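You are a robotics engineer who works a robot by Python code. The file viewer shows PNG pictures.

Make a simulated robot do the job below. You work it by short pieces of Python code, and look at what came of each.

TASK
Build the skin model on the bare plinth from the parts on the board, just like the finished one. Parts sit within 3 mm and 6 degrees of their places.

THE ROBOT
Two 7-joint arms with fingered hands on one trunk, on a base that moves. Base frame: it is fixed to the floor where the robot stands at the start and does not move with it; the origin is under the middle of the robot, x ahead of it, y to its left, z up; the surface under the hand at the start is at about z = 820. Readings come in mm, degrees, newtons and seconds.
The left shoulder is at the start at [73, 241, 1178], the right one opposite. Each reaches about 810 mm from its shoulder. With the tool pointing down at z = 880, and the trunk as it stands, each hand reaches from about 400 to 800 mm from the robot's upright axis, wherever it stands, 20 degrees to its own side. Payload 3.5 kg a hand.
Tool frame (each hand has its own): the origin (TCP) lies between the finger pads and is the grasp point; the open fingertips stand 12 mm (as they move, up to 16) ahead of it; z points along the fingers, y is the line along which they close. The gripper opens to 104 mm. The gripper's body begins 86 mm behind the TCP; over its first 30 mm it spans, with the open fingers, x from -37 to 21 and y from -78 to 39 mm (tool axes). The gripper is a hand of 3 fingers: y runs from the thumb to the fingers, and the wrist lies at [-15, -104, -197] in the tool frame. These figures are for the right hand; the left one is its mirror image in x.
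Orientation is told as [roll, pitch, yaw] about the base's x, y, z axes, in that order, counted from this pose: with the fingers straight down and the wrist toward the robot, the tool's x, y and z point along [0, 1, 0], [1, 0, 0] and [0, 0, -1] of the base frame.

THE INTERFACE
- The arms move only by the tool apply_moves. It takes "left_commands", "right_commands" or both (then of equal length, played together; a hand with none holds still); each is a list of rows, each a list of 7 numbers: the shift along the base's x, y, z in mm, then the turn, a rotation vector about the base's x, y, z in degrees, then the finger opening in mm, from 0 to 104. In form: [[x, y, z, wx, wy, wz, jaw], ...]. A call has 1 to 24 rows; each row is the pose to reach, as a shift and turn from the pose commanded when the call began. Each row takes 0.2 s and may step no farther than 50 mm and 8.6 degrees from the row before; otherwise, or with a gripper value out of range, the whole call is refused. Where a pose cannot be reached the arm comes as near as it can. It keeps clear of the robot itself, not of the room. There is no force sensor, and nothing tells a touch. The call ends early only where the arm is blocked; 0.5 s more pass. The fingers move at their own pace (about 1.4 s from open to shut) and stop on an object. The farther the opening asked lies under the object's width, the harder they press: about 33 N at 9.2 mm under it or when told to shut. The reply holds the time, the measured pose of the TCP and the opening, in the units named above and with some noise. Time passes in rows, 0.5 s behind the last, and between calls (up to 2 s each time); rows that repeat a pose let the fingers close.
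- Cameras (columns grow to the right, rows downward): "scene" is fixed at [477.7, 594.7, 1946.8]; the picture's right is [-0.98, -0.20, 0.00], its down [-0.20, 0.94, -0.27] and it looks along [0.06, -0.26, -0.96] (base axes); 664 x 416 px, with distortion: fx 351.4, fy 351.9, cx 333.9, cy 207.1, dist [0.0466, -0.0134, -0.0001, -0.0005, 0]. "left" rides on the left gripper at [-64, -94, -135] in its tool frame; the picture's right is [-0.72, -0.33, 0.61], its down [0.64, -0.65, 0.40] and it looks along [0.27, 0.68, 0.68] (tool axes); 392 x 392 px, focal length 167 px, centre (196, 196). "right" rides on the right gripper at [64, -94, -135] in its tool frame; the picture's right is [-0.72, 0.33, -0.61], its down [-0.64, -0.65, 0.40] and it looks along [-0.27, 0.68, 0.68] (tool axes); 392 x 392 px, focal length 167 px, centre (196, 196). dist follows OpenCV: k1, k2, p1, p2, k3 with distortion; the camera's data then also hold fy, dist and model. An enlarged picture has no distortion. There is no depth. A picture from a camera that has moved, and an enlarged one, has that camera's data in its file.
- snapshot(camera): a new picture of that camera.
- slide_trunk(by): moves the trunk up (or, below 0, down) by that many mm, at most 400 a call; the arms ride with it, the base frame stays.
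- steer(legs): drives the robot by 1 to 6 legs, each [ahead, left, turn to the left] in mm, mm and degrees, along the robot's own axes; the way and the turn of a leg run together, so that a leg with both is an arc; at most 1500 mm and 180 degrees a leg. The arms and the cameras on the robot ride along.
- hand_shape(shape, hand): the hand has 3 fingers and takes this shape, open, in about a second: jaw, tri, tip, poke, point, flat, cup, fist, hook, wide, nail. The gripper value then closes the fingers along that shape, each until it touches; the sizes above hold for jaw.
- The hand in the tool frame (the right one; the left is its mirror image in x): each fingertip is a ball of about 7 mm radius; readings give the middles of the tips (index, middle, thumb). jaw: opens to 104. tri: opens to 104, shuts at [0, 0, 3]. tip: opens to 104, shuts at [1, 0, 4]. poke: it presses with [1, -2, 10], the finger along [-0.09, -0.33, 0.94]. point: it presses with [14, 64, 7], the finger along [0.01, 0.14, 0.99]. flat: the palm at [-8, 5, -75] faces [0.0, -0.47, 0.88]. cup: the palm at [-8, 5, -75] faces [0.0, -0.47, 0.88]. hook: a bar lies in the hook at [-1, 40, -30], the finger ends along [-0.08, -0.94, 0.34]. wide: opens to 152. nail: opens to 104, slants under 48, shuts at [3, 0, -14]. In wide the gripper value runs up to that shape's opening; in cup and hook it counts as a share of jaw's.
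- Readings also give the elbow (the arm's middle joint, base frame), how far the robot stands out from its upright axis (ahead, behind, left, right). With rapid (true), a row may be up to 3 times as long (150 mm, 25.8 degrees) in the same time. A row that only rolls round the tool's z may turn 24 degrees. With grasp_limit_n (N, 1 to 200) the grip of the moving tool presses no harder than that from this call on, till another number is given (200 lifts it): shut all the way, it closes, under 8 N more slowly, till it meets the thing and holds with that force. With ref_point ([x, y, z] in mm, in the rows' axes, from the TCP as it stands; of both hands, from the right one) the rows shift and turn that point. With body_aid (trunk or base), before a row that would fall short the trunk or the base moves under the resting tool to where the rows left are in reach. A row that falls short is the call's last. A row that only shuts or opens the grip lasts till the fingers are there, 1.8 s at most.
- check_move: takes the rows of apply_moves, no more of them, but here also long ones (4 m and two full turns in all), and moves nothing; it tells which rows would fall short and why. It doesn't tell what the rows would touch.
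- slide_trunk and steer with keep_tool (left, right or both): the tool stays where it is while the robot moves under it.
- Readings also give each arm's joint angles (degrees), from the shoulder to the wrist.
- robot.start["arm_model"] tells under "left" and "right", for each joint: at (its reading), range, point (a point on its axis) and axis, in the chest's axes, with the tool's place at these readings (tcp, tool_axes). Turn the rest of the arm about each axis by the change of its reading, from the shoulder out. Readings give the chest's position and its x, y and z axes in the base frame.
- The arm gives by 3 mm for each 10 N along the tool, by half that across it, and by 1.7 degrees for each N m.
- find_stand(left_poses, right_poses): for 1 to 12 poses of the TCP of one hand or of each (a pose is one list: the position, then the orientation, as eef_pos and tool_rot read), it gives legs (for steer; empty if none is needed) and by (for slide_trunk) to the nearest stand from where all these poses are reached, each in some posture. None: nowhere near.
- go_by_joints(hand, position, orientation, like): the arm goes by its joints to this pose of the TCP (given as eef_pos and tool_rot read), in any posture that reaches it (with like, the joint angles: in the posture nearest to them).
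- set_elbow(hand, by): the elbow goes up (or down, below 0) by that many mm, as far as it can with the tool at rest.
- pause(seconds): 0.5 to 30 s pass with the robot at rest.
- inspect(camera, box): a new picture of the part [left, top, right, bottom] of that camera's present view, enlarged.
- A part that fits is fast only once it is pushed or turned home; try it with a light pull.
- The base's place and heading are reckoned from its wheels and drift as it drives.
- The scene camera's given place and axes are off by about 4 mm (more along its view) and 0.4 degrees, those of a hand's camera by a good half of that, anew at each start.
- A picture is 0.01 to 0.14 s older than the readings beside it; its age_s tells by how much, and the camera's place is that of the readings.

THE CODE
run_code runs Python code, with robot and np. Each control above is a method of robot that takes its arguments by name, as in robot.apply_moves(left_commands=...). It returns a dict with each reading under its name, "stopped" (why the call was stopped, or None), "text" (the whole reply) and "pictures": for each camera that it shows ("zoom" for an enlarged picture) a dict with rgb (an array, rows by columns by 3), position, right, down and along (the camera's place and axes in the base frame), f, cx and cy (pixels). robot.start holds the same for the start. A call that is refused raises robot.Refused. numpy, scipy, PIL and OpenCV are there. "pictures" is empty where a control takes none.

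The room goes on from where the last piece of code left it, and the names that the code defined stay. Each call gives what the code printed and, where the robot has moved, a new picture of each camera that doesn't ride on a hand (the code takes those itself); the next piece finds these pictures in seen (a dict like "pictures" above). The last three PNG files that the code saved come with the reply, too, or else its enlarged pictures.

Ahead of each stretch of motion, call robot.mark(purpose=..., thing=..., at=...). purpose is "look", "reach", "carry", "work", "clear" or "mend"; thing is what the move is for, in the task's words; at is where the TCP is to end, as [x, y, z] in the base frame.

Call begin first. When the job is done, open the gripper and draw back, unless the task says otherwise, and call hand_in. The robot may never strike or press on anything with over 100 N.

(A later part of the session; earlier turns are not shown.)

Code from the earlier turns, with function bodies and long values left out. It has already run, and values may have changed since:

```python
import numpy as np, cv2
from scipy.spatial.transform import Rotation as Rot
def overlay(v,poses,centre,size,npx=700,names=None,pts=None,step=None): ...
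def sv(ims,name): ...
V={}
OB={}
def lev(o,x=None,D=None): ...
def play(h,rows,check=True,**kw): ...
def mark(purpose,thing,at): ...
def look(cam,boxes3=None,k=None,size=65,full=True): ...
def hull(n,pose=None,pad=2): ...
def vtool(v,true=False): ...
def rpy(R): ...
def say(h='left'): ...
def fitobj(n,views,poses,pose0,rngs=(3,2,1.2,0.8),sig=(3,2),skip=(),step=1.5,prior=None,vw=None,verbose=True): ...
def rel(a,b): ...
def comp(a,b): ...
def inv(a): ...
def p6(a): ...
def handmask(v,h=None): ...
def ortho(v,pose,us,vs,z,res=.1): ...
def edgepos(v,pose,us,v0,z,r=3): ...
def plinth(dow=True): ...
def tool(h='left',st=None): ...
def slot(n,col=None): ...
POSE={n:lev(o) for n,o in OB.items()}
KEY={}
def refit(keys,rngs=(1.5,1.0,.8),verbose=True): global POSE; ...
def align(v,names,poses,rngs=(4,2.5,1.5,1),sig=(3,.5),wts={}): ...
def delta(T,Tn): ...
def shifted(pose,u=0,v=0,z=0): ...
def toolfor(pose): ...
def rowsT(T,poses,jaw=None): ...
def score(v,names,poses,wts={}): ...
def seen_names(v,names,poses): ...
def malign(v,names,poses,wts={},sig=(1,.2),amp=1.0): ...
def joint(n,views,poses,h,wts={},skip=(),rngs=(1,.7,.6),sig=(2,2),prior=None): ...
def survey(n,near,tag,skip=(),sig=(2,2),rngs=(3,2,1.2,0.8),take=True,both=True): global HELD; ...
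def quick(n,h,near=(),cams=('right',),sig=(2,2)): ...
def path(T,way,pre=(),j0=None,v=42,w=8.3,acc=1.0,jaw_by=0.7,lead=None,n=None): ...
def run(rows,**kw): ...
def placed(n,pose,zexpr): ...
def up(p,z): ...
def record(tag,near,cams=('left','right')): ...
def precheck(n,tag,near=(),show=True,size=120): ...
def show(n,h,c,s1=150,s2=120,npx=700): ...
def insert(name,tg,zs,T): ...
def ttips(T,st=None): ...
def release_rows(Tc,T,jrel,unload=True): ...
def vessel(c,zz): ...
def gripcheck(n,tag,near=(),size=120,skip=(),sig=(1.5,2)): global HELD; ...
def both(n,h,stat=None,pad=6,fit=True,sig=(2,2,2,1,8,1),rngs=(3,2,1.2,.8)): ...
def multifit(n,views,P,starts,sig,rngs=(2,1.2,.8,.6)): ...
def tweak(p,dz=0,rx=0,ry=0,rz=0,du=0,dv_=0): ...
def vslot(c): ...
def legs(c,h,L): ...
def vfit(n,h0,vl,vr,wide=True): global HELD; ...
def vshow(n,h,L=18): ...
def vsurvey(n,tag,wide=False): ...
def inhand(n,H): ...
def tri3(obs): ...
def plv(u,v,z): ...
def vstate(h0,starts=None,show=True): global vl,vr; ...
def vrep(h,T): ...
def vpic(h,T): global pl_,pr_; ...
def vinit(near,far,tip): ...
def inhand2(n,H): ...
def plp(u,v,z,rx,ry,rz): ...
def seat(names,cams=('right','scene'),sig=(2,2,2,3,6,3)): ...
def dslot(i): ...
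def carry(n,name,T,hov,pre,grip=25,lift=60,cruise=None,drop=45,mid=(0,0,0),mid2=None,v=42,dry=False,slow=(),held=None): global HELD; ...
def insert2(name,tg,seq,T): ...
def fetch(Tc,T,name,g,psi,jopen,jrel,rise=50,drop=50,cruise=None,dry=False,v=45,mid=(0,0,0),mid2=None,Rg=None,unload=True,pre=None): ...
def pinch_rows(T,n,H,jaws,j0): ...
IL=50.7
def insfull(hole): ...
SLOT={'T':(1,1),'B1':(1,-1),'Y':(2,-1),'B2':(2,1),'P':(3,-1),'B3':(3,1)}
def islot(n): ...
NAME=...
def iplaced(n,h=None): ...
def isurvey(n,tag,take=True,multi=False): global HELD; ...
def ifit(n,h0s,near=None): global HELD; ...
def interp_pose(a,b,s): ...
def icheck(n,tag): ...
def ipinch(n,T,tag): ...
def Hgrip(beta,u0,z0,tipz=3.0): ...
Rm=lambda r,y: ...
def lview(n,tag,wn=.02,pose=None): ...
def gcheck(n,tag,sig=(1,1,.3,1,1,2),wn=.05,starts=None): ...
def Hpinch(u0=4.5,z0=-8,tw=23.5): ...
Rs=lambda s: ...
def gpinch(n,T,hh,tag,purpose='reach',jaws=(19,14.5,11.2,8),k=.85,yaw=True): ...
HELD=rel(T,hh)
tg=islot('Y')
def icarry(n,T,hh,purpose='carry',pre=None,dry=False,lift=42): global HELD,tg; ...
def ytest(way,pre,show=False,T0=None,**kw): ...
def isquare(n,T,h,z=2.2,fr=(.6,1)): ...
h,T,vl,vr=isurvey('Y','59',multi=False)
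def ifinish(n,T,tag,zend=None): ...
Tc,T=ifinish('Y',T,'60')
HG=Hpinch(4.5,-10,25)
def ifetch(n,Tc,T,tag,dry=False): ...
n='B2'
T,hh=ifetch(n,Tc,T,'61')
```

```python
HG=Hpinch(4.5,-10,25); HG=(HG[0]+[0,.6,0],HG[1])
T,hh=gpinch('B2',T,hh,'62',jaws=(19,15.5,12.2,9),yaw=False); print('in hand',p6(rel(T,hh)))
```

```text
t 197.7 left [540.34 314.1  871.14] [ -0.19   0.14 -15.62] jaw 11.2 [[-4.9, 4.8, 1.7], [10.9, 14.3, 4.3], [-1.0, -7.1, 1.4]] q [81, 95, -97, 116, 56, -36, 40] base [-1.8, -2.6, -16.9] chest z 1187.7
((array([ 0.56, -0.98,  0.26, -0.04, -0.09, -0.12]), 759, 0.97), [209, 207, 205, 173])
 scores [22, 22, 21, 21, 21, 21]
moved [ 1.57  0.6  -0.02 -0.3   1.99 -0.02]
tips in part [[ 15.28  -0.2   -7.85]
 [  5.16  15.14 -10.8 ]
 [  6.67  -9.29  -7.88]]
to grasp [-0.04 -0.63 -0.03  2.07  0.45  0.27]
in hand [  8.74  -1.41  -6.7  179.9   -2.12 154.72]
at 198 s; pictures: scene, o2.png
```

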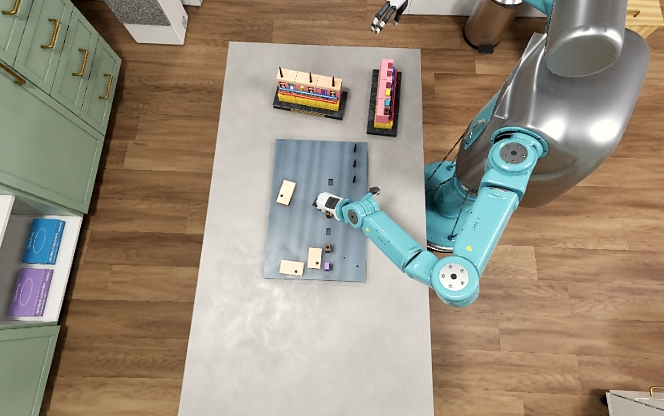

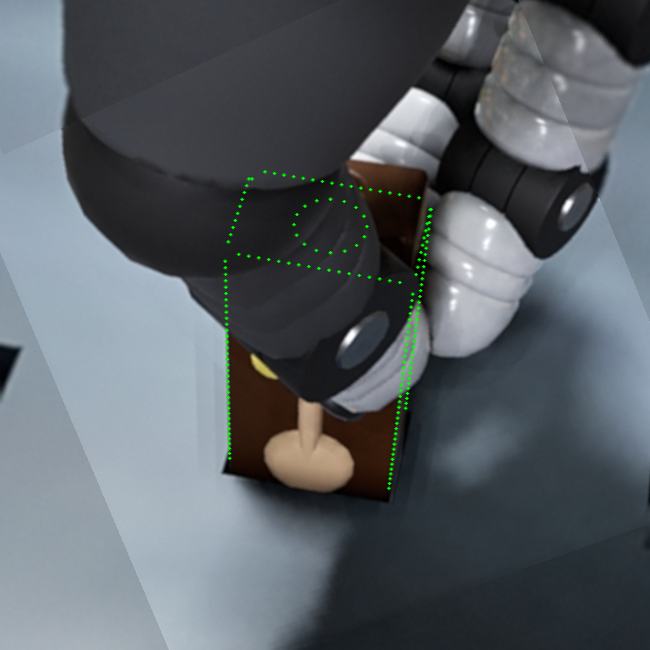

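```python
def regrip_fit(n,T,v):
    ft=shifted(POSE[n],z=-42)
    starts=[shifted(tweak(ft,dz,rx,ry,rz),z=42) for dz in(0,1.5,3) for rx in(-3,-6) for ry in(-1.5,1.5) for rz in(1,5)]
    hh=multifit(n,[v],POSE,starts,(1.5,1.5,1.5,4,3,4),rngs=(1.2,.8,.6)); print('moved',p6(rel(POSE[n],hh))); print('tips in part',(ttips(T)-hh[0])@hh[1]); print('in hand',p6(rel(T,hh)))
    sv([overlay(v,{**POSE,n:hh},shifted(hh,z=-18)[0],70,650,[n])],'o2'); return hh
hh=regrip_fit('B2',T,V['l62'])
HEXP=(np.array([11,0,-5.]),Rot.from_euler('xyz',[176,5,156],degrees=True).as_matrix())
icarry('B2',T,comp(T,HEXP),dry=True)
```

```text
scores [22, 22, 21, 20, 20, 20]
moved [ 1.13  2.35 -0.08 -3.41  1.3   0.45]
tips in part [[ 15.61  -1.63  -8.07]
 [  5.58  13.92 -10.05]
 [  6.93 -10.65  -8.49]]
in hand [  9.89  -0.02  -6.65 176.79  -1.42 154.25]
rows 17
[[ 541.  313.  874.]
 [ 541.  313.  881.]
 [ 541.  313.  902.]
 [ 538.  295.  935.]
 [ 533.  258.  953.]
 [ 527.  220.  965.]
 [ 521.  180.  976.]
 [ 513.  141.  984.]
 [ 503.  101.  990.]
 [ 491.   63.  995.]
 [ 478.   24. 1000.]
 [ 465.  -15. 1003.]
 [ 453.  -55. 1003.]
 [ 442.  -93. 1001.]
 [ 434. -122.  996.]
 [ 430. -137.  987.]
 [ 430. -137.  976.]]
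every row is in reach
left fingertips at the last pose, as now bent (base frame): [[432.0, -143.0, 975.0], [446.0, -130.0, 975.0], [422.0, -135.0, 976.0]]
at 198 s; pictures: scene, o2.png
```

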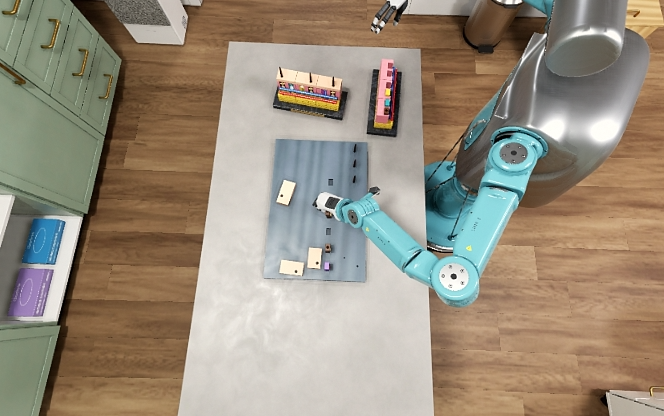

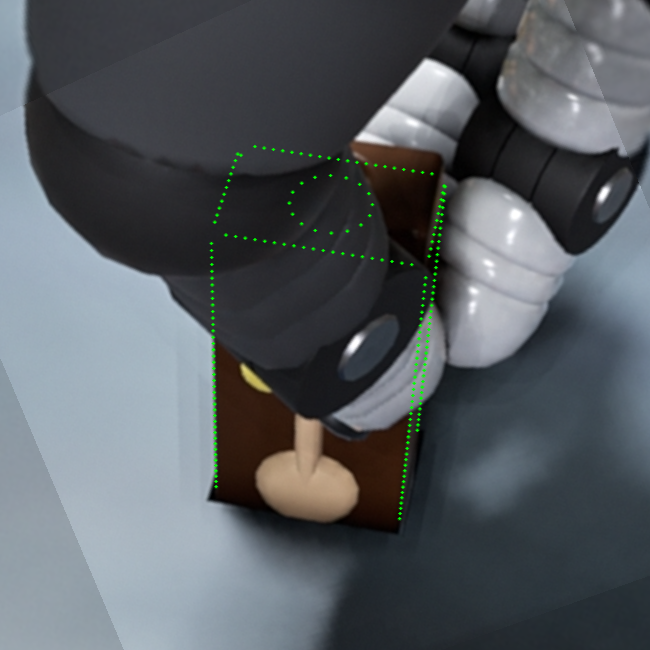

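```python
icarry('B2',T,comp(T,HEXP))
def isurvey2(n,tag):
    global HELD,vl,vr
    i=SLOT[n][0]; near=['D%d'%k for k in(1,2,3) if abs(k-i)<=1]; H0=HELD
    h,T,vl,vr=survey(n,near,tag,sig=(2,3)); h0=comp(T,H0); g=shifted(h0,4.5,0,-8)
    st=[h]+[shifted(tweak(g,dz,rx,ry),-4.5,0,8) for dz in(-2,1) for rx in(-4,0,4) for ry in(-5,0,5)]
    h=multifit(n,[vl,vr],POSE,st,(2,2,2,4,4,4)); h=joint(n,[vl,vr],POSE,h,{**{k:.3 for k in POSE},'M':.1,**{k:1 for k in near}},sig=(2,3)); T=vtool(vl,True); HELD=rel(T,h); print(' in hand',p6(HELD))
    print('foot vs pocket mouth',p6(rel(tg,shifted(h,z=-IL)))+[0,0,IL,0,0,0]); print('tips in part',(ttips(T)-h[0])@h[1]); show(n,h,shifted(h,z=-28)[0],90,90,650); return h,T
h,T=isurvey2('B2','63')
```

```text
rows 17
t 201.6 left [ 429.51 -136.99  976.84] [  6.53  -1.81 -19.21] jaw 8.4 [[-6.1, 9.7, 3.9], [10.5, 13.6, 3.5], [0.7, -12.3, 3.6]] q [97, 11, -91, 114, 50, -102, 95] base [-1.8, -2.6, -16.9] chest z 1186.6
  left ((array([-0.49, -0.65, -0.21, -0.1 ,  0.1 ,  0.08]), 1758, 1.12), [595, 592, 550, 419])
  right ((array([ 0.33, -0.91,  0.83, -0.17,  0.09, -0.03]), 2403, 1.07), [691, 604, 521, 230])
 joint [('l', 'PL', 13, 1.3), ('l', 'D2', 186, 1.8), ('l', 'D3', 220, 0.8), ('l', 'D1', 173, 1.1), ('l', 'B2', 88, 0.7), ('r', 'PL', 42, 1.2), ('r', 'D2', 194, 1.1), ('r', 'D3', 288, 0.6), ('r', 'D1', 118, 1.3), ('r', 'B2', 121, 0.7)] sd [0.14 0.14 0.07 0.21 0.22 0.24]
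 in hand [  11.76   -1.31   -4.26 -179.51    4.78  158.63] was [ 11.  -0.  -5. 176.   5. 156.] left-only diff [-0.06  0.46  0.11 -0.    0.17  0.47]
 tool true [ 429.51 -137.25  976.81] [  6.59  -1.69 -19.24] read [ 429.51 -136.99  976.84]
 scores [110, 108, 108, 103, 102, 100]
 joint [('l', 'D2', 188, 1.8), ('l', 'D3', 220, 0.8), ('l', 'D1', 173, 1.1), ('l', 'B2', 85, 0.6), ('r', 'D2', 194, 1.1), ('r', 'D3', 286, 0.6), ('r', 'D1', 117, 1.1), ('r', 'B2', 122, 0.7)] sd [0.15 0.14 0.07 0.21 0.23 0.24]
 in hand [  11.76   -1.31   -4.28 -179.47    4.77  158.7 ]
foot vs pocket mouth [-1.62  2.71  8.94  4.53  0.75 -2.56]
tips in part [[ 19.89   3.67  -9.9 ]
 [  5.92  13.35  -8.43]
 [  5.64 -14.34  -8.25]]
at 202 s; pictures: scene, o1.png
```

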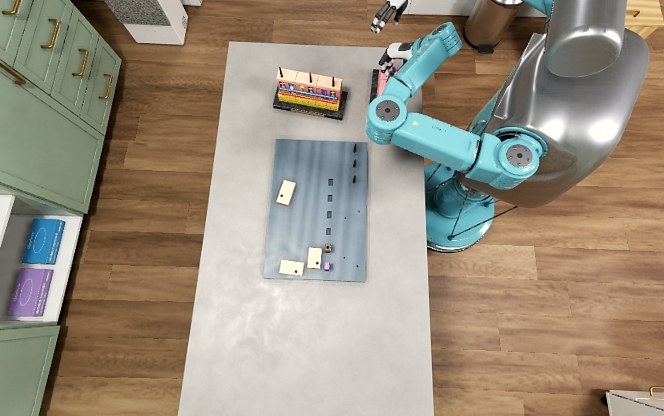

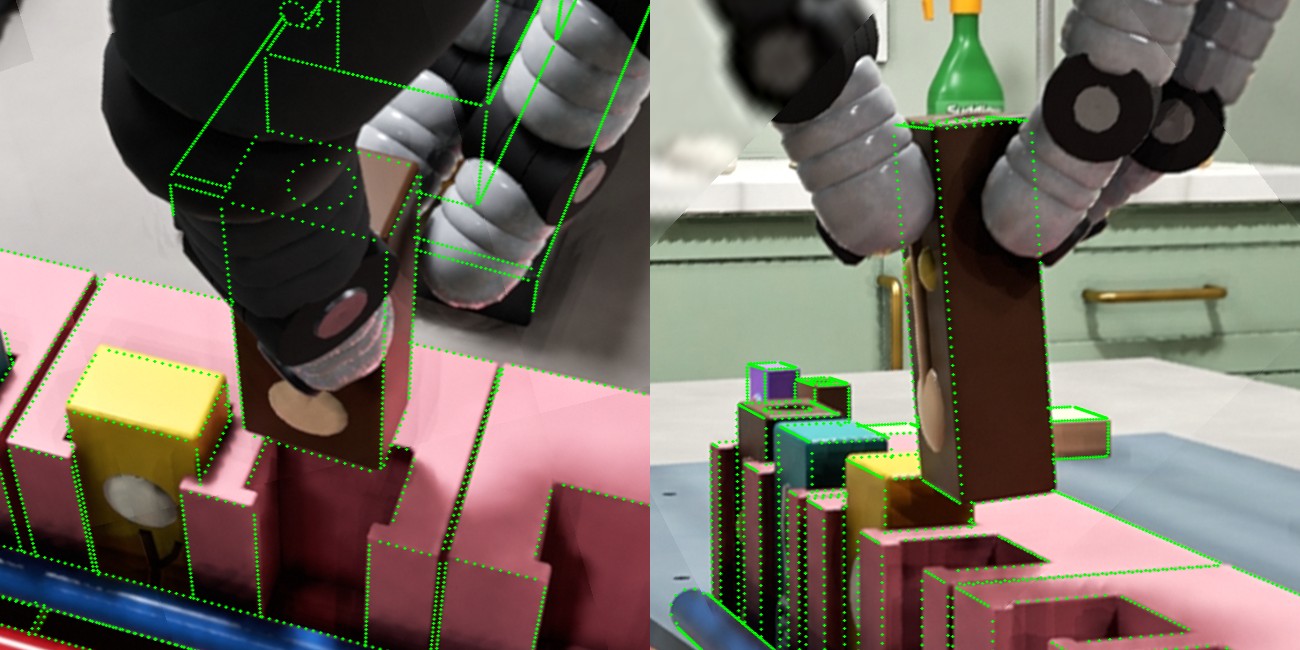

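```python
def refresh(names,views,extra={},sig=(1,1,.1,.1,.1,1),apply=True):
    for k in names:
        P={**{a:b for a,b in POSE.items() if a!=k},**extra}; f=fitobj(k,views,P,POSE[k],sig=sig,rngs=(1.2,.8,.6,.5)); print(k,'moved',p6(rel(POSE[k],f)))
        if apply:
            OB[KEY[k]]['x']=np.r_[f[0][:2],p6(f)[5]]; POSE[k]=lev(OB[KEY[k]])
for it in range(2):
    refresh(['D1','D2','D3'],[vl,vr],{n:h})
    for w in(vl,vr): print(align(w,w['names'],{**POSE,n:h},rngs=(.7,.5),sig=(1,.2),wts={**{k:.3 for k in POSE},'M':.1,'D1':1,'D2':1,'D3':1}))
for k in('D1','D2','D3'): print(k,p6(rel(slot(k),POSE[k])))
tg=islot(n); h=joint(n,[vl,vr],POSE,h,{**{k:.3 for k in POSE},'M':.1,'D1':1,'D2':1,'D3':1},sig=(2,3)); T=vtool(vl,True); HELD=rel(T,h); print('foot vs pocket mouth',p6(rel(tg,shifted(h,z=-IL)))+[0,0,IL,0,0,0]); show(n,h,shifted(h,z=-55)[0],70,70,650)
```

```text
fit D1 [('l', 239, 0.74), ('r', 149, 0.59)] sd [0.05 0.08 0.06 0.07 0.07 0.05]
D1 moved [ 0.1  -0.15  0.02 -0.    0.01  0.13]
 fit D2 [('l', 257, 0.8), ('r', 247, 0.44)] sd [0.05 0.06 0.04 0.06 0.07 0.05]
D2 moved [-0.25  0.15  0.01 -0.08 -0.07 -0.24]
 fit D3 [('l', 301, 0.66), ('r', 384, 0.42)] sd [0.04 0.04 0.03 0.05 0.06 0.05]
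D3 moved [ 0.07  0.03 -0.04  0.    0.01 -0.08]
(array([-0.36, -0.46, -0.35, -0.06,  0.06,  0.05]), 1786, 0.98)
(array([ 0.41, -0.83,  0.72, -0.17,  0.08, -0.02]), 2400, 0.97)
 fit D1 [('l', 242, 0.74), ('r', 147, 0.61)] sd [0.05 0.08 0.06 0.07 0.07 0.05]
D1 moved [ 0.02 -0.08  0.06 -0.01  0.01  0.03]
 fit D2 [('l', 257, 0.79), ('r', 247, 0.42)] sd [0.05 0.06 0.04 0.06 0.07 0.05]
D2 moved [-0.   -0.03  0.03 -0.08 -0.06  0.03]
 fit D3 [('l', 301, 0.63), ('r', 384, 0.39)] sd [0.04 0.04 0.03 0.05 0.06 0.05]
D3 moved [ 0.02  0.   -0.03 -0.    0.01  0.03]
(array([-0.28, -0.39, -0.41, -0.04,  0.04,  0.03]), 1792, 0.96)
(array([ 0.49, -0.74,  0.8 , -0.15,  0.06, -0.02]), 2418, 0.96)
D1 [-0.83  0.06  0.    0.    0.   -0.45]
D2 [ 0.05  0.36  0.    0.    0.   -0.46]
D3 [-0.11  0.79  0.    0.    0.    0.42]
 joint [('l', 'D2', 193, 0.8), ('l', 'D3', 221, 0.6), ('l', 'D1', 176, 0.7), ('l', 'B2', 85, 0.6), ('r', 'D2', 183, 0.6), ('r', 'D3', 286, 0.5), ('r', 'D1', 116, 0.8), ('r', 'B2', 127, 0.8)] sd [0.14 0.14 0.06 0.21 0.22 0.24]
foot vs pocket mouth [-1.36  2.64  8.97  4.61  0.72 -2.29]
at 202 s; pictures: o1.png
```

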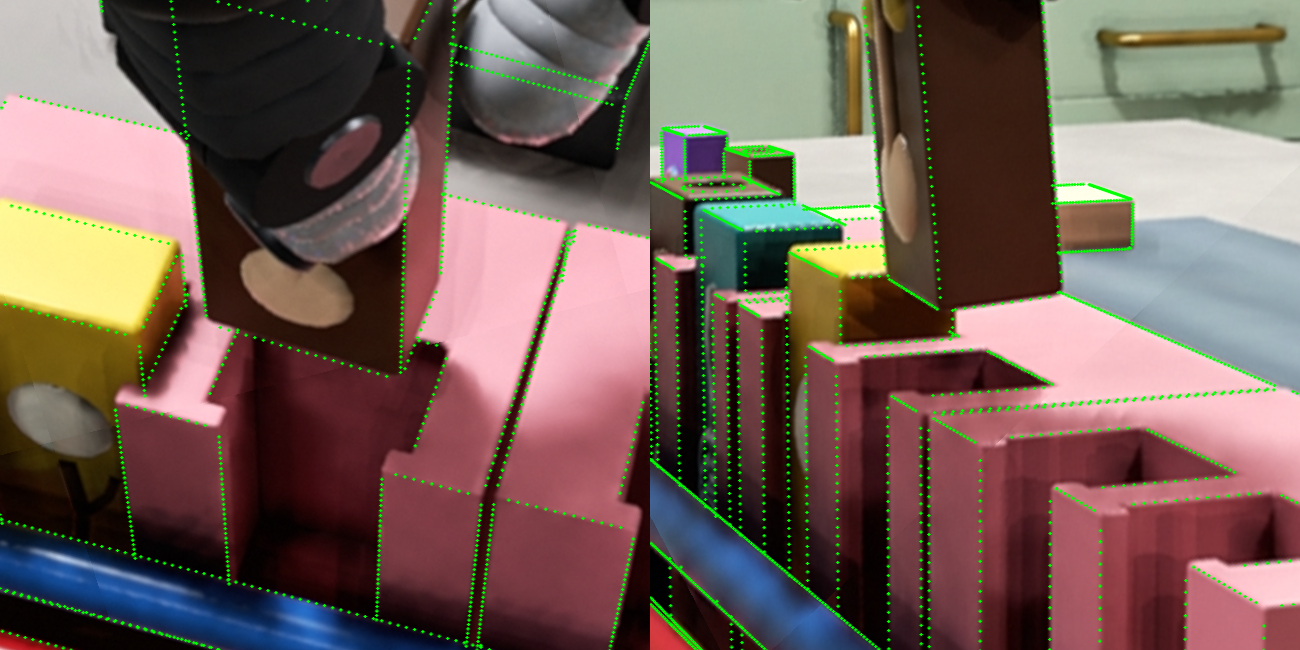

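```python
isquare('B2',T,h,z=2.6)
def iquick(n,tag,npx=550):
    global vl,vr
    h,T,vl,vr=isurvey(n,tag,multi=False); show(n,h,shifted(h,z=-35)[0],90,90,npx); return h,T
h,T=iquick('B2','64')
```

```text
t 202.4 left [ 430.73 -137.8   971.54] [  4.05   2.67 -16.84] jaw 8.4 [[-6.1, 9.7, 3.9], [10.5, 13.6, 3.5], [0.7, -12.3, 3.6]] q [95, 12, -89, 111, 54, -100, 95] base [-1.8, -2.6, -16.9] chest z 1188.3
  left ((array([ 0.11, -0.06,  0.08, -0.08,  0.05,  0.04]), 1708, 0.98), [643, 642, 573, 267])
  right ((array([-0.09, -0.03,  0.65, -0.16,  0.04,  0.  ]), 2402, 0.96), [735, 650, 396, 287])
 joint [('l', 'PL', 7, 1.5), ('l', 'D2', 152, 0.8), ('l', 'D3', 225, 0.7), ('l', 'D1', 155, 0.8), ('l', 'B2', 87, 0.8), ('r', 'PL', 47, 1.1), ('r', 'D2', 184, 0.6), ('r', 'D3', 276, 0.4), ('r', 'D1', 114, 0.9), ('r', 'B2', 126, 1.4)] sd [0.15 0.14 0.07 0.22 0.23 0.25]
 in hand [  12.05   -1.24   -4.38 -179.41    4.88  158.69] was [  11.82   -1.24   -4.23 -179.44    4.76  158.65] left-only diff [-0.01  0.5  -0.1  -0.39  0.13  0.74]
 tool true [ 430.85 -137.95  971.05] [  4.03   2.74 -16.86] read [ 430.73 -137.8   971.54]
foot vs pocket mouth [-0.33 -0.35  2.74 -0.5  -0.14  0.03]
at 202 s; pictures: scene, o1.png
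```

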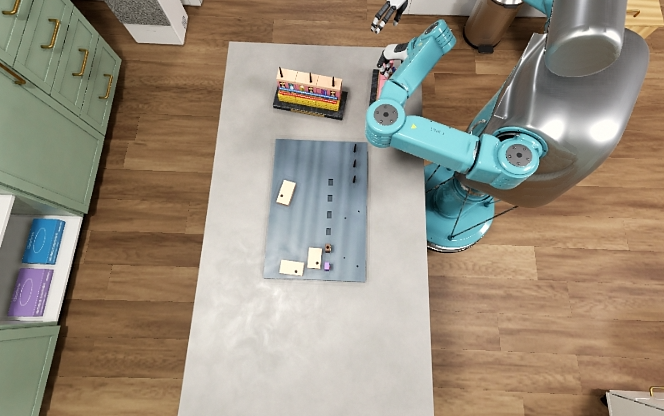

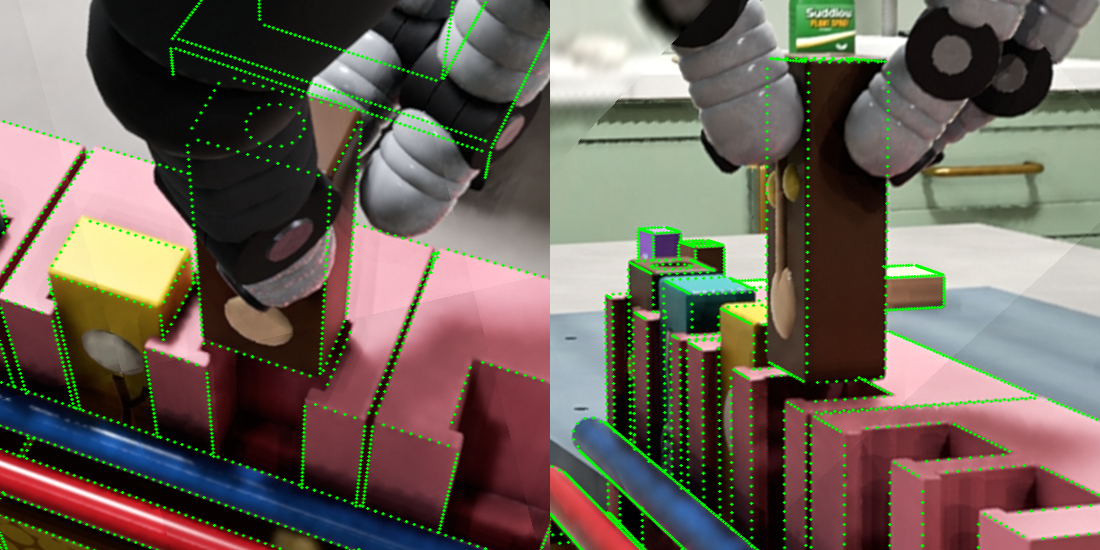

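```python
def ienter(n,T,tag1,tag2):
    mark('work',NAME[n],toolfor(shifted(tg,z=-30))[0])
    play('left',rowsT(T,[toolfor(shifted(tg,z=z)) for z in(.6,-6)])); say()
    h,T=iquick(n,tag1); e=p6(rel(tg,shifted(h,z=-IL)))+[0,0,IL,0,0,0]
    if e[2]<-4.3 and np.abs(e[:2]).max()<1.2 and np.abs(e[3:]).max()<3.5: return ifinish(n,T,tag2)
    print('NOT IN'); return None,T
Tc,T=ienter('B2',T,'65','66')
```

```text
t 203.2 left [ 430.25 -138.51  962.22] [  4.42   1.86 -16.78] jaw 8.4 [[-6.1, 9.7, 3.9], [10.5, 13.6, 3.5], [0.7, -12.3, 3.6]] q [94, 12, -90, 111, 52, -99, 95] base [-1.8, -2.6, -16.9] chest z 1188.3
  left ((array([-1.34, -0.23,  1.41, -0.12, -0.04,  0.1 ]), 1678, 0.96), [633, 381, 307, 183])
  right ((array([ 0.51, -0.47,  0.81, -0.13,  0.05, -0.  ]), 2417, 0.97), [733, 513, 473, 231])
 joint [('l', 'PL', 13, 1.1), ('l', 'D2', 146, 0.7), ('l', 'D3', 217, 0.6), ('l', 'D1', 151, 0.7), ('l', 'B2', 72, 0.9), ('r', 'PL', 46, 1.1), ('r', 'D2', 175, 0.6), ('r', 'D3', 280, 0.5), ('r', 'D1', 115, 0.9), ('r', 'B2', 111, 1.1)] sd [0.16 0.17 0.07 0.3  0.26 0.28]
 in hand [  12.32   -1.19   -4.26 -179.8     5.64  158.79] was [  12.05   -1.24   -4.38 -179.41    4.88  158.69] left-only diff [ 0.31  0.17 -0.09  0.25  0.8   0.93]
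 tool true [ 431.   -138.13  962.56] [  4.47   2.   -16.83] read [ 430.25 -138.51  962.22]
foot vs pocket mouth [ 0.17  0.25 -5.76 -0.05 -0.75 -0.06]
down to -28.993069183189995
t 205.1 left [ 431.29 -138.7   940.07] [  4.91   2.21 -16.78] jaw 26.0 [[-5.5, 19.5, 4.4], [11.7, 20.7, 4.5], [0.2, -21.5, 3.5]] q [92, 11, -93, 110, 49, -98, 96] base [-1.8, -2.6, -16.9] chest z 1188.3
 fit B2 [('l', 48, 1.0), ('r', 74, 0.7)] sd [0.09 0.1  0.07 0.31 0.38 0.52]
vs seat [ 0.29  0.39  0.41 -0.7   0.61  0.56]
at 205 s; pictures: scene, o1.png
```

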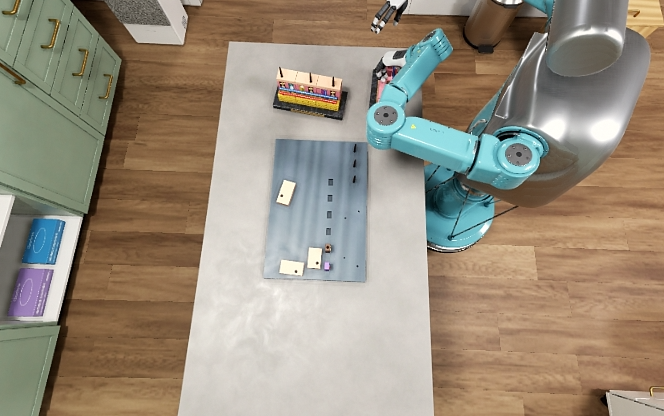

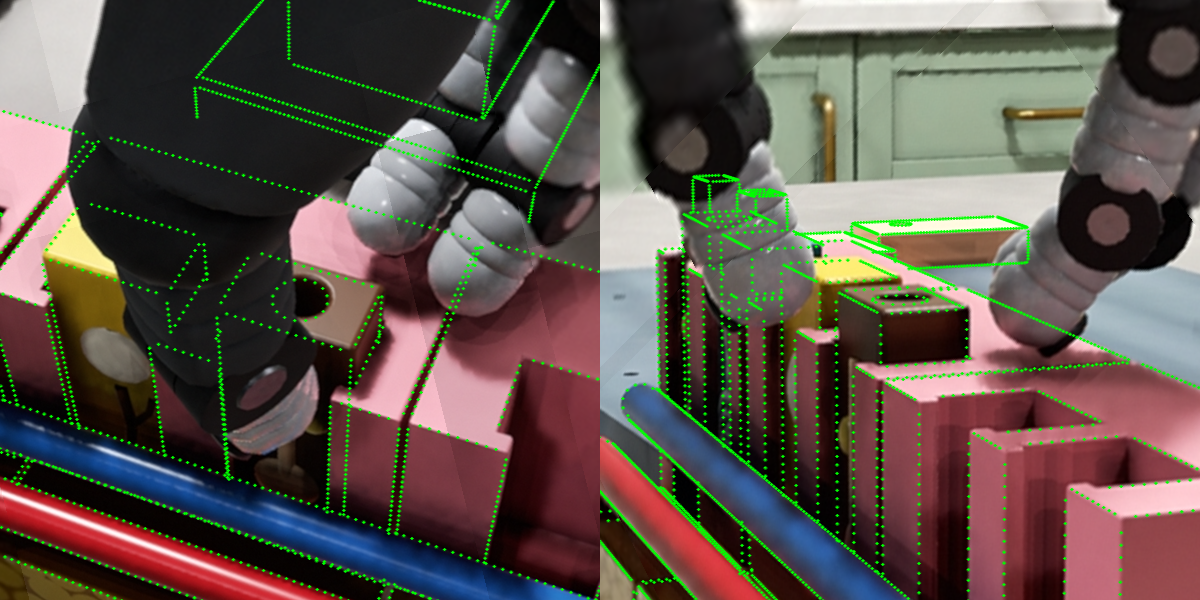

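```python
n='P'; ifetch(n,Tc,T,'67',dry=True); T,hh=ifetch(n,Tc,T,'67')
```

```text
18 every row is in reach
left fingertips at the last pose, as now bent (base frame): [[529.0, 469.0, 867.0], [535.0, 485.0, 867.0], [492.0, 485.0, 868.0]]
t 209.1 left [512.15 479.63 870.53] [ -0.04  -0.1  -15.79] jaw 28.7 [[-5.6, 20.7, 4.3], [10.8, 21.4, 3.7], [-0.2, -22.2, 3.0]] q [91, 108, -108, 95, 105, -29, -23] base [-1.8, -2.6, -16.9] chest z 1188.4
((array([-0.41, -2.37, -0.5 , -0.22, -0.04,  0.01]), 354, 0.79), [148, 131, 102, 30])
 scores [35]
moved [ 0.21 -0.08 -0.    0.2   0.37 -0.32]
tips in part [[ 23.73  13.61  -9.93]
 [  9.11  21.08  -9.41]
 [  0.94 -23.14  -8.68]]
to grasp [ 0.17  0.67 -0.72  0.29 -0.04 -0.38]
at 209 s; pictures: scene, o2.png
```

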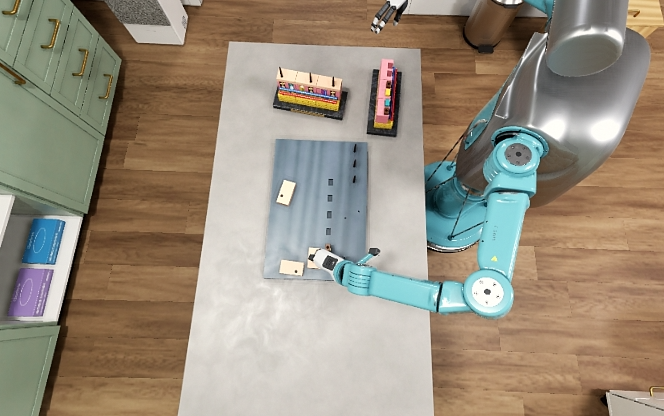

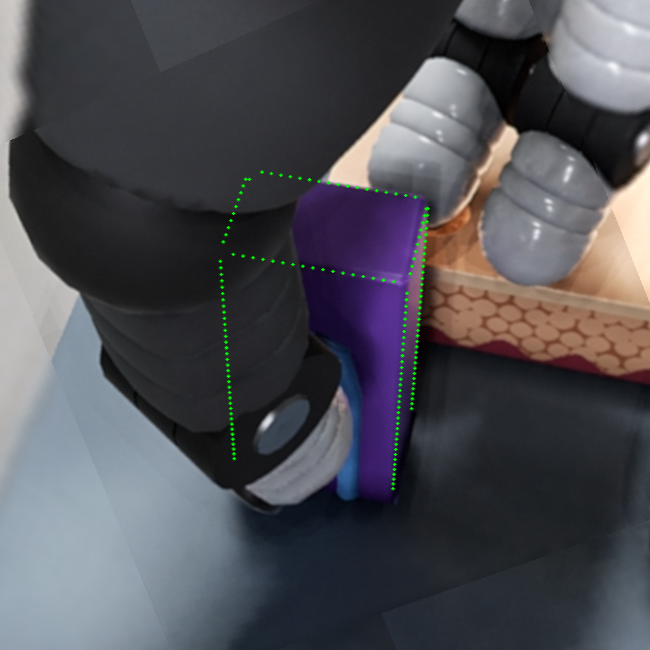

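```python
T,hh=gpinch('P',T,hh,'68',jaws=(19,15.5,12.2,9),yaw=False); hh=regrip_fit('P',T,V['l68'])
HEXP=(np.array([11.5,-.7,-4.5]),Rot.from_euler('xyz',[178.5,5,157.5],degrees=True).as_matrix())
icarry('P',T,comp(T,HEXP),dry=True)
```

```text
t 211.2 left [512.04 479.23 870.92] [ -0.01  -0.11 -15.87] jaw 9.6 [[-5.7, 5.9, 1.4], [13.2, 13.6, 4.4], [-0.9, -7.3, 1.4]] q [91, 108, -108, 95, 105, -29, -23] base [-1.8, -2.6, -16.9] chest z 1188.4
((array([ 0.21, -1.83,  1.01, -0.16, -0.03, -0.07]), 248, 0.89), [96, 96, 74, 37])
 scores [24, 24, 23, 23, 23, 22]
moved [ 2.01  0.4  -0.13 -1.95  1.89  1.4 ]
tips in part [[ 16.35  -0.07  -7.73]
 [  2.95  15.34 -10.6 ]
 [  6.19  -9.74  -8.42]]
to grasp [ 0.42 -0.72  0.25  1.47  2.4   1.42]
 scores [23, 23, 22, 22, 22, 22]
moved [ 1.19  2.31 -0.13 -3.53  1.6   4.91]
tips in part [[ 16.91  -2.8   -7.98]
 [  4.45  13.47 -10.28]
 [  6.18 -11.82  -8.86]]
in hand [ 10.42   0.45  -6.85 176.31  -1.59 150.11]
rows 21
[[ 513.  478.  874.]
 [ 513.  478.  881.]
 [ 513.  478.  902.]
 [ 511.  454.  933.]
 [ 507.  413.  945.]
 [ 505.  370.  955.]
 [ 506.  328.  962.]
 [ 509.  285.  968.]
 [ 511.  242.  973.]
 [ 514.  199.  977.]
 [ 515.  156.  981.]
 [ 513.  113.  986.]
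 [ 506.   71.  991.]
 [ 495.   29.  996.]
 [ 483.  -12. 1000.]
 [ 471.  -53. 1003.]
 [ 459.  -95. 1004.]
 [ 448. -136. 1002.]
 [ 439. -166.  997.]
 [ 435. -182.  988.]
 [ 435. -182.  977.]]
every row is in reach
left fingertips at the last pose, as now bent (base frame): [[439.0, -188.0, 974.0], [452.0, -173.0, 974.0], [427.0, -179.0, 976.0]]
at 211 s; pictures: scene, o2.png
```

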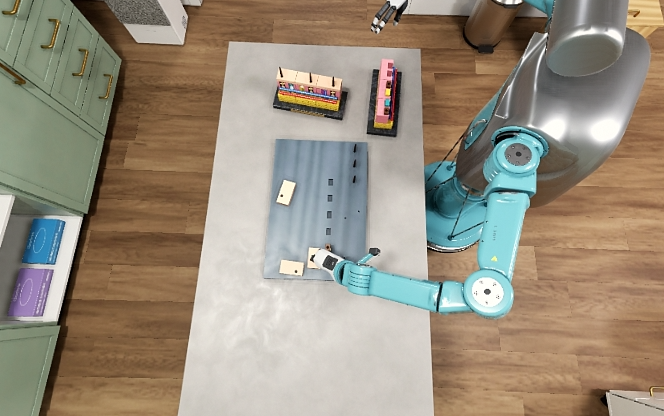

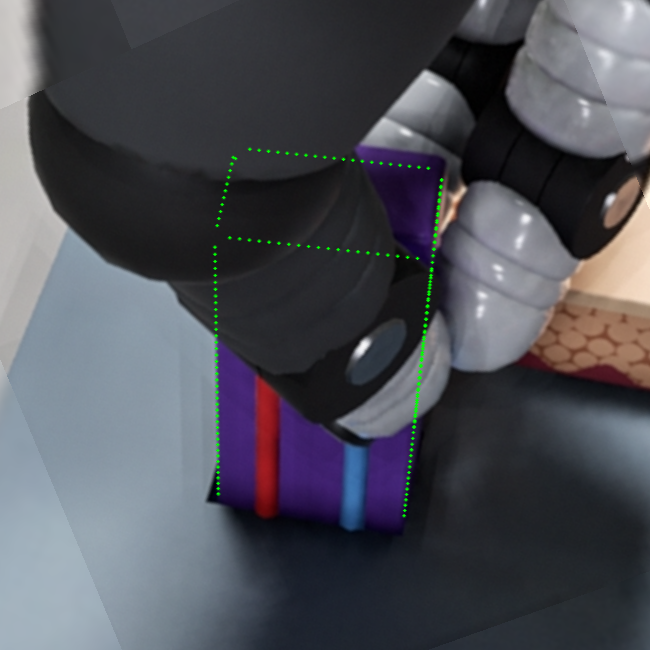

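```python
icarry('P',T,comp(T,HEXP),lift=56); h,T=isurvey2('P','69')
```

```text
rows 21
t 215.8 left [ 433.63 -180.54  976.07] [  4.95   0.5  -16.99] jaw 8.6 [[-5.9, 10.9, 2.9], [11.6, 11.8, 3.7], [-0.5, -12.5, 2.6]] q [97, 4, -90, 102, 53, -99, 94] base [-1.8, -2.6, -16.9] chest z 1186.1
  left ((array([-1.03, -1.57, -1.07, -0.16, -0.11,  0.06]), 1590, 1.05), [530, 503, 294, 172])
  right ((array([ 0.58, -0.71,  0.29, -0.14,  0.07, -0.04]), 2492, 1.02), [687, 678, 595, 217])
 joint [('l', 'PL', 34, 0.9), ('l', 'D2', 160, 0.9), ('l', 'D3', 201, 0.8), ('l', 'P', 52, 0.5), ('r', 'PL', 53, 1.2), ('r', 'D2', 155, 0.7), ('r', 'D3', 280, 0.4), ('r', 'P', 102, 0.8)] sd [0.17 0.18 0.07 0.27 0.23 0.47]
 in hand [ 11.68  -1.88  -5.06 179.74   3.83 158.12] was [ 11.5  -0.7  -4.5 178.5   5.  157.5] left-only diff [ 0.19  0.17  0.22 -0.26  0.36  0.4 ]
 tool true [ 434.28 -180.92  977.37] [  5.08   0.55 -16.96] read [ 433.63 -180.54  976.07]
 scores [87, 86, 86, 85, 85, 85]
 joint [('l', 'D2', 160, 1.0), ('l', 'D3', 200, 0.8), ('l', 'P', 52, 0.5), ('r', 'D2', 156, 0.8), ('r', 'D3', 279, 0.4), ('r', 'P', 101, 0.8)] sd [0.17 0.18 0.07 0.27 0.22 0.47]
 in hand [ 11.65  -1.9   -5.1  179.76   3.78 158.07]
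foot vs pocket mouth [-2.98 -0.47  9.89  1.16  1.13 -0.35]
tips in part [[ 20.48   5.36  -9.35]
 [  4.57  12.73  -9.07]
 [  6.79 -14.33  -8.23]]
at 216 s; pictures: scene, o1.png
```

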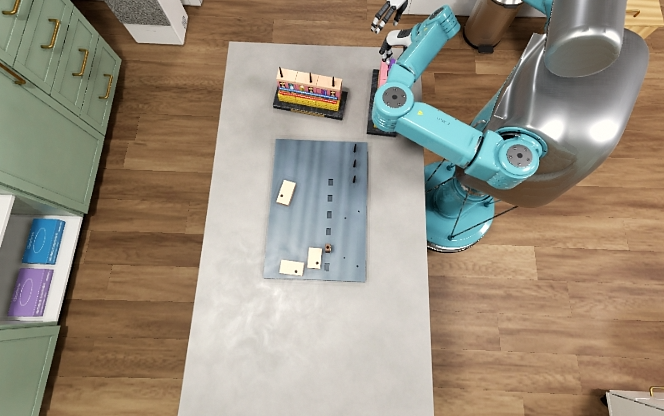

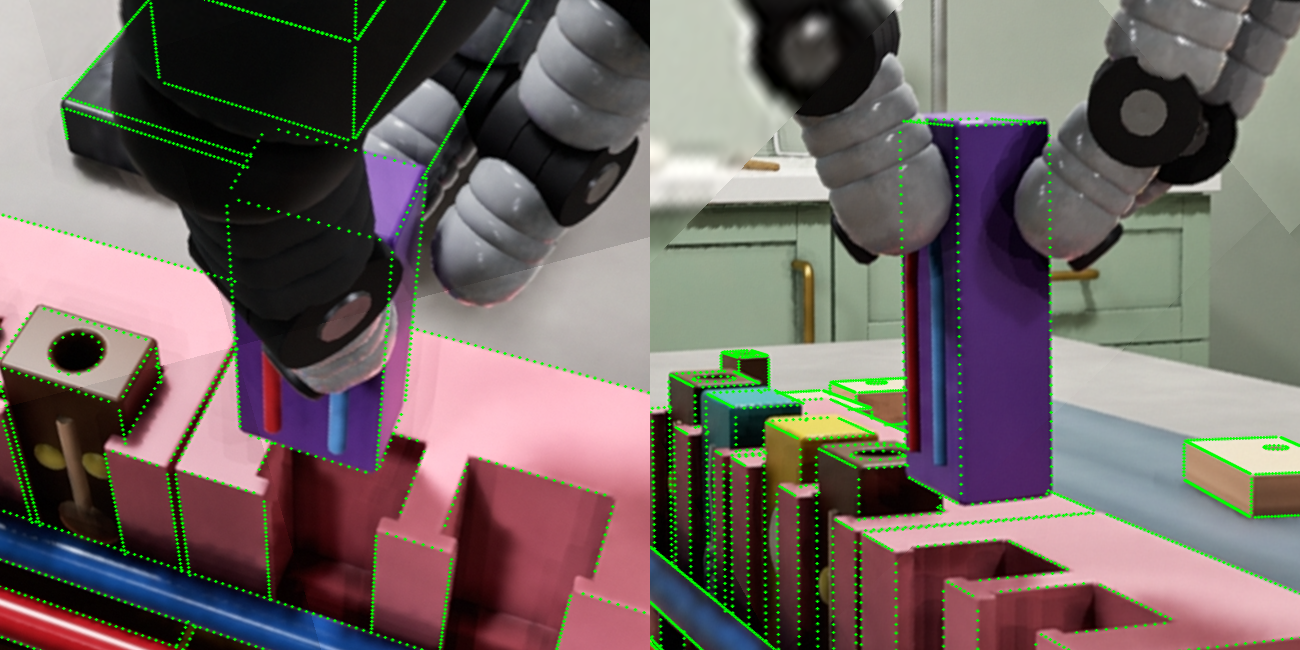

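```python
isquare('P',T,h,z=2.6); h,T=iquick('P','70')
```

```text
t 216.9 left [ 436.16 -182.62  969.55] [  3.55   1.25 -16.5 ] jaw 8.6 [[-5.9, 10.9, 2.9], [11.6, 11.8, 3.7], [-0.5, -12.5, 2.6]] q [96, 5, -90, 101, 52, -97, 94] base [-1.8, -2.6, -16.9] chest z 1186.2
  left ((array([-0.1 ,  1.33,  0.28,  0.14,  0.05,  0.31]), 1606, 1.02), [540, 539, 324, 224])
  right ((array([ 0.62, -0.51,  0.63, -0.13,  0.05, -0.02]), 2450, 1.05), [646, 595, 521, 199])
 joint [('l', 'PL', 33, 0.8), ('l', 'D2', 163, 0.9), ('l', 'D3', 196, 0.6), ('l', 'P', 54, 0.3), ('r', 'PL', 50, 1.2), ('r', 'D2', 136, 0.8), ('r', 'D3', 257, 0.4), ('r', 'P', 96, 1.0)] sd [0.17 0.18 0.09 0.27 0.23 0.45]
 in hand [ 11.48  -1.94  -5.3  179.75   3.52 158.09] was [ 11.65  -1.9   -5.1  179.76   3.78 158.07] left-only diff [-0.04  0.33 -0.11 -0.24  0.12  0.57]
 tool true [ 436.42 -182.66  969.49] [  3.64   1.24 -16.92] read [ 436.16 -182.62  969.55]
foot vs pocket mouth [-0.28  0.43  1.97 -0.05  0.31 -0.31]
at 217 s; pictures: scene, o1.png
```

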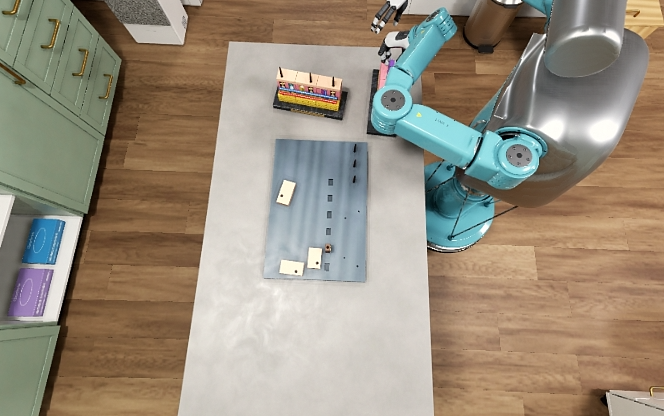

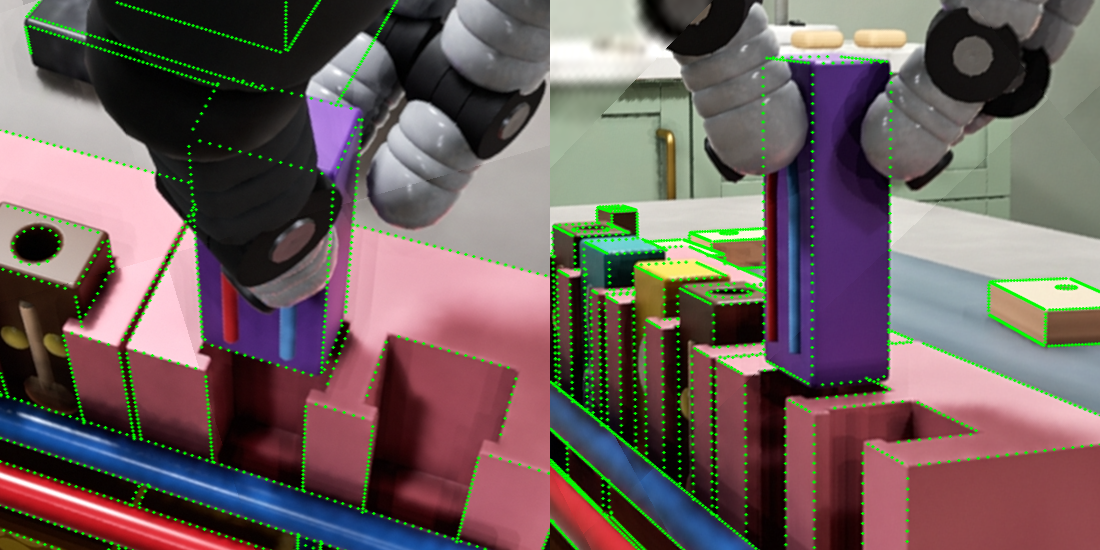

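```python
Tc,T=ienter('P',T,'71','72')
```

```text
t 217.8 left [ 435.91 -182.38  962.38] [  3.15   0.97 -16.55] jaw 8.6 [[-5.9, 10.9, 2.9], [11.6, 11.8, 3.7], [-0.5, -12.5, 2.6]] q [95, 5, -91, 102, 51, -97, 94] base [-1.8, -2.6, -16.9] chest z 1186.2
  left ((array([ 0.27, -0.23,  1.09, -0.  ,  0.12,  0.03]), 1620, 0.95), [538, 537, 310, 261])
  right ((array([ 0.58, -0.46,  0.65, -0.13,  0.06, -0.01]), 2383, 1.03), [625, 566, 466, 189])
 joint [('l', 'PL', 35, 0.9), ('l', 'D2', 160, 0.9), ('l', 'D3', 184, 0.7), ('l', 'P', 39, 0.5), ('r', 'PL', 47, 1.1), ('r', 'D2', 132, 0.7), ('r', 'D3', 259, 0.4), ('r', 'P', 85, 1.2)] sd [0.17 0.19 0.08 0.31 0.23 0.5 ]
 in hand [ 11.15  -1.96  -5.61 179.74   2.95 157.58] was [ 11.48  -1.94  -5.3  179.75   3.52 158.09] left-only diff [-0.38  0.67 -0.54 -0.44 -0.45 -0.14]
 tool true [ 436.19 -182.97  961.4 ] [  3.16   1.04 -16.57] read [ 435.91 -182.38  962.38]
foot vs pocket mouth [ 0.2  -0.02 -5.93 -0.02  0.36  0.56]
down to -29.663594555726867
t 219.7 left [ 436.24 -181.76  937.28] [  3.09   0.9  -17.  ] jaw 24.8 [[-6.3, 20.2, 3.6], [11.1, 20.0, 4.1], [0.2, -21.5, 2.8]] q [93, 5, -94, 101, 48, -94, 95] base [-1.8, -2.6, -16.9] chest z 1189.3
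 fit P [('l', 26, 1.12), ('r', 54, 0.85)] sd [0.11 0.12 0.08 0.39 0.43 0.53]
vs seat [-0.68  0.42  0.26 -0.07  0.12 -0.17]
at 220 s; pictures: scene, o1.png
```

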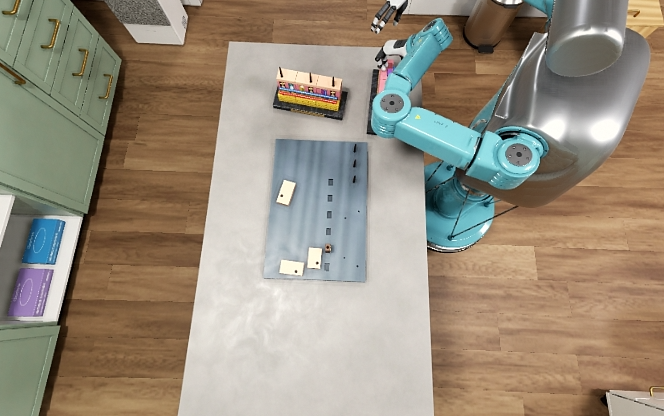

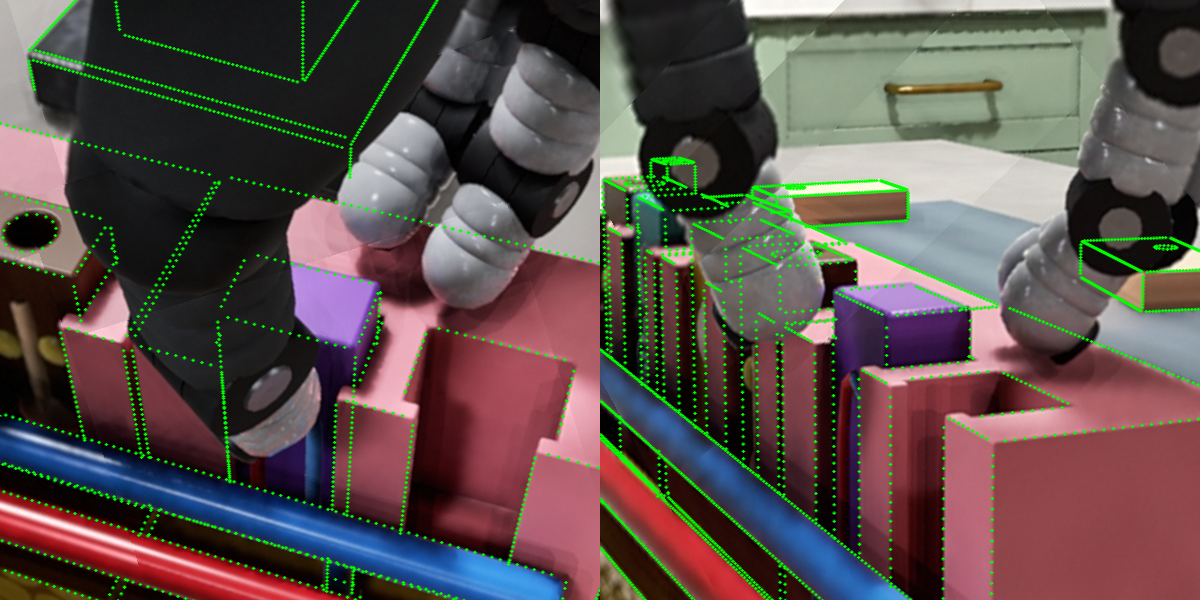

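```python
n='B3'; T,hh=ifetch(n,Tc,T,'73')
```

```text
t 223.5 left [521.63 424.47 871.41] [ -0.03  -0.02 -15.65] jaw 26.8 [[-5.8, 21.5, 4.2], [10.5, 20.8, 3.7], [0.1, -22.0, 3.1]] q [85, 106, -102, 104, 87, -28, 1] base [-1.8, -2.6, -16.9] chest z 1186.0
((array([-0.51, -1.05, -0.29,  0.07, -0.01, -0.05]), 325, 0.62), [146, 142, 70, 42])
 scores [37]
moved [ 0.   -0.07 -0.   -0.18  0.11  0.41]
tips in part [[ 24.43  14.51 -10.09]
 [  9.39  20.82  -9.6 ]
 [  0.54 -22.33  -9.24]]
to grasp [-0.22  0.62 -0.38  0.12  0.3   0.25]
at 224 s; pictures: scene, o2.png
```

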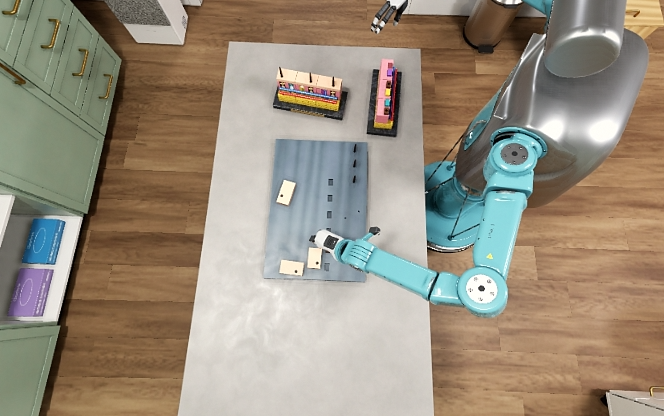

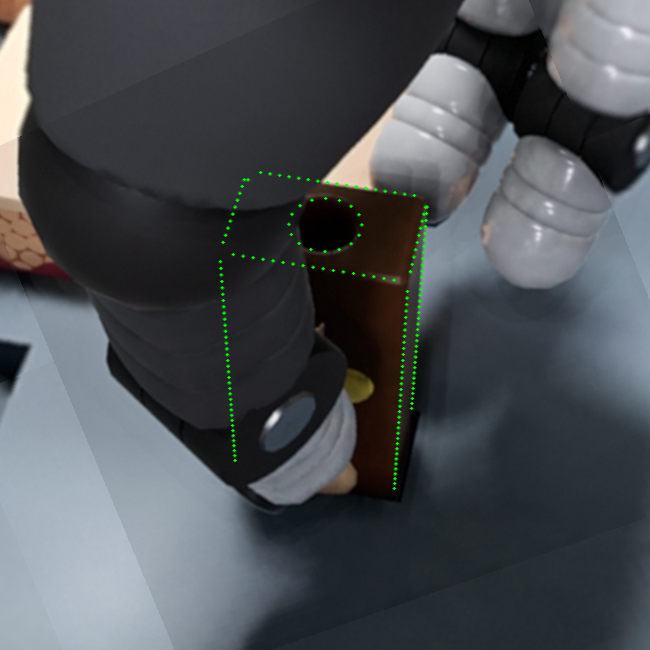

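```python
T,hh=gpinch('B3',T,hh,'74',jaws=(19,15.5,12.2,9),yaw=False); hh=regrip_fit('B3',T,V['l74'])
HEXP=(np.array([11.6,-1.4,-4.7]),Rot.from_euler('xyz',[180,4.3,158.2],degrees=True).as_matrix())
icarry('B3',T,comp(T,HEXP),dry=True)
```

```text
t 225.6 left [521.69 424.25 871.85] [ -0.02  -0.04 -15.67] jaw 10.8 [[-5.7, 6.3, 0.5], [11.4, 13.5, 3.2], [-0.6, -7.2, 0.6]] q [85, 106, -102, 104, 87, -28, 1] base [-1.8, -2.6, -16.9] chest z 1186.0
((array([-0.57, -0.71,  0.08,  0.05,  0.05, -0.03]), 312, 0.64), [125, 125, 96, 48])
 scores [22, 22, 22, 22, 21, 21]
moved [ 1.88 -1.51  0.   -0.74  1.31  3.39]
tips in part [[16.19  1.66 -6.12]
 [ 4.62 16.14 -8.89]
 [ 5.31 -7.81 -6.61]]
to grasp [-1.12 -1.45 -0.56  1.18  1.06  3.3 ]
 scores [19, 19, 19, 19, 18, 18]
moved [ 0.38  3.69 -0.16 -7.25 -0.37  2.97]
tips in part [[ 17.23  -2.74  -6.86]
 [  5.46  11.84  -7.64]
 [  6.41 -12.2   -8.12]]
in hand [ 11.24   1.4   -5.86 172.68   0.32 152.14]
rows 21
[[ 522.  424.  875.]
 [ 522.  424.  882.]
 [ 522.  424.  903.]
 [ 520.  401.  932.]
 [ 516.  361.  944.]
 [ 514.  321.  953.]
 [ 514.  280.  962.]
 [ 514.  239.  970.]
 [ 515.  198.  976.]
 [ 515.  156.  981.]
 [ 513.  115.  986.]
 [ 508.   74.  990.]
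 [ 501.   33.  994.]
 [ 492.   -8.  998.]
 [ 482.  -48. 1001.]
 [ 472.  -88. 1003.]
 [ 462. -129. 1004.]
 [ 451. -168. 1002.]
 [ 443. -198.  997.]
 [ 438. -213.  987.]
 [ 438. -213.  977.]]
every row is in reach
left fingertips at the last pose, as now bent (base frame): [[441.0, -218.0, 975.0], [453.0, -204.0, 973.0], [429.0, -209.0, 976.0]]
at 226 s; pictures: scene, o2.png
```

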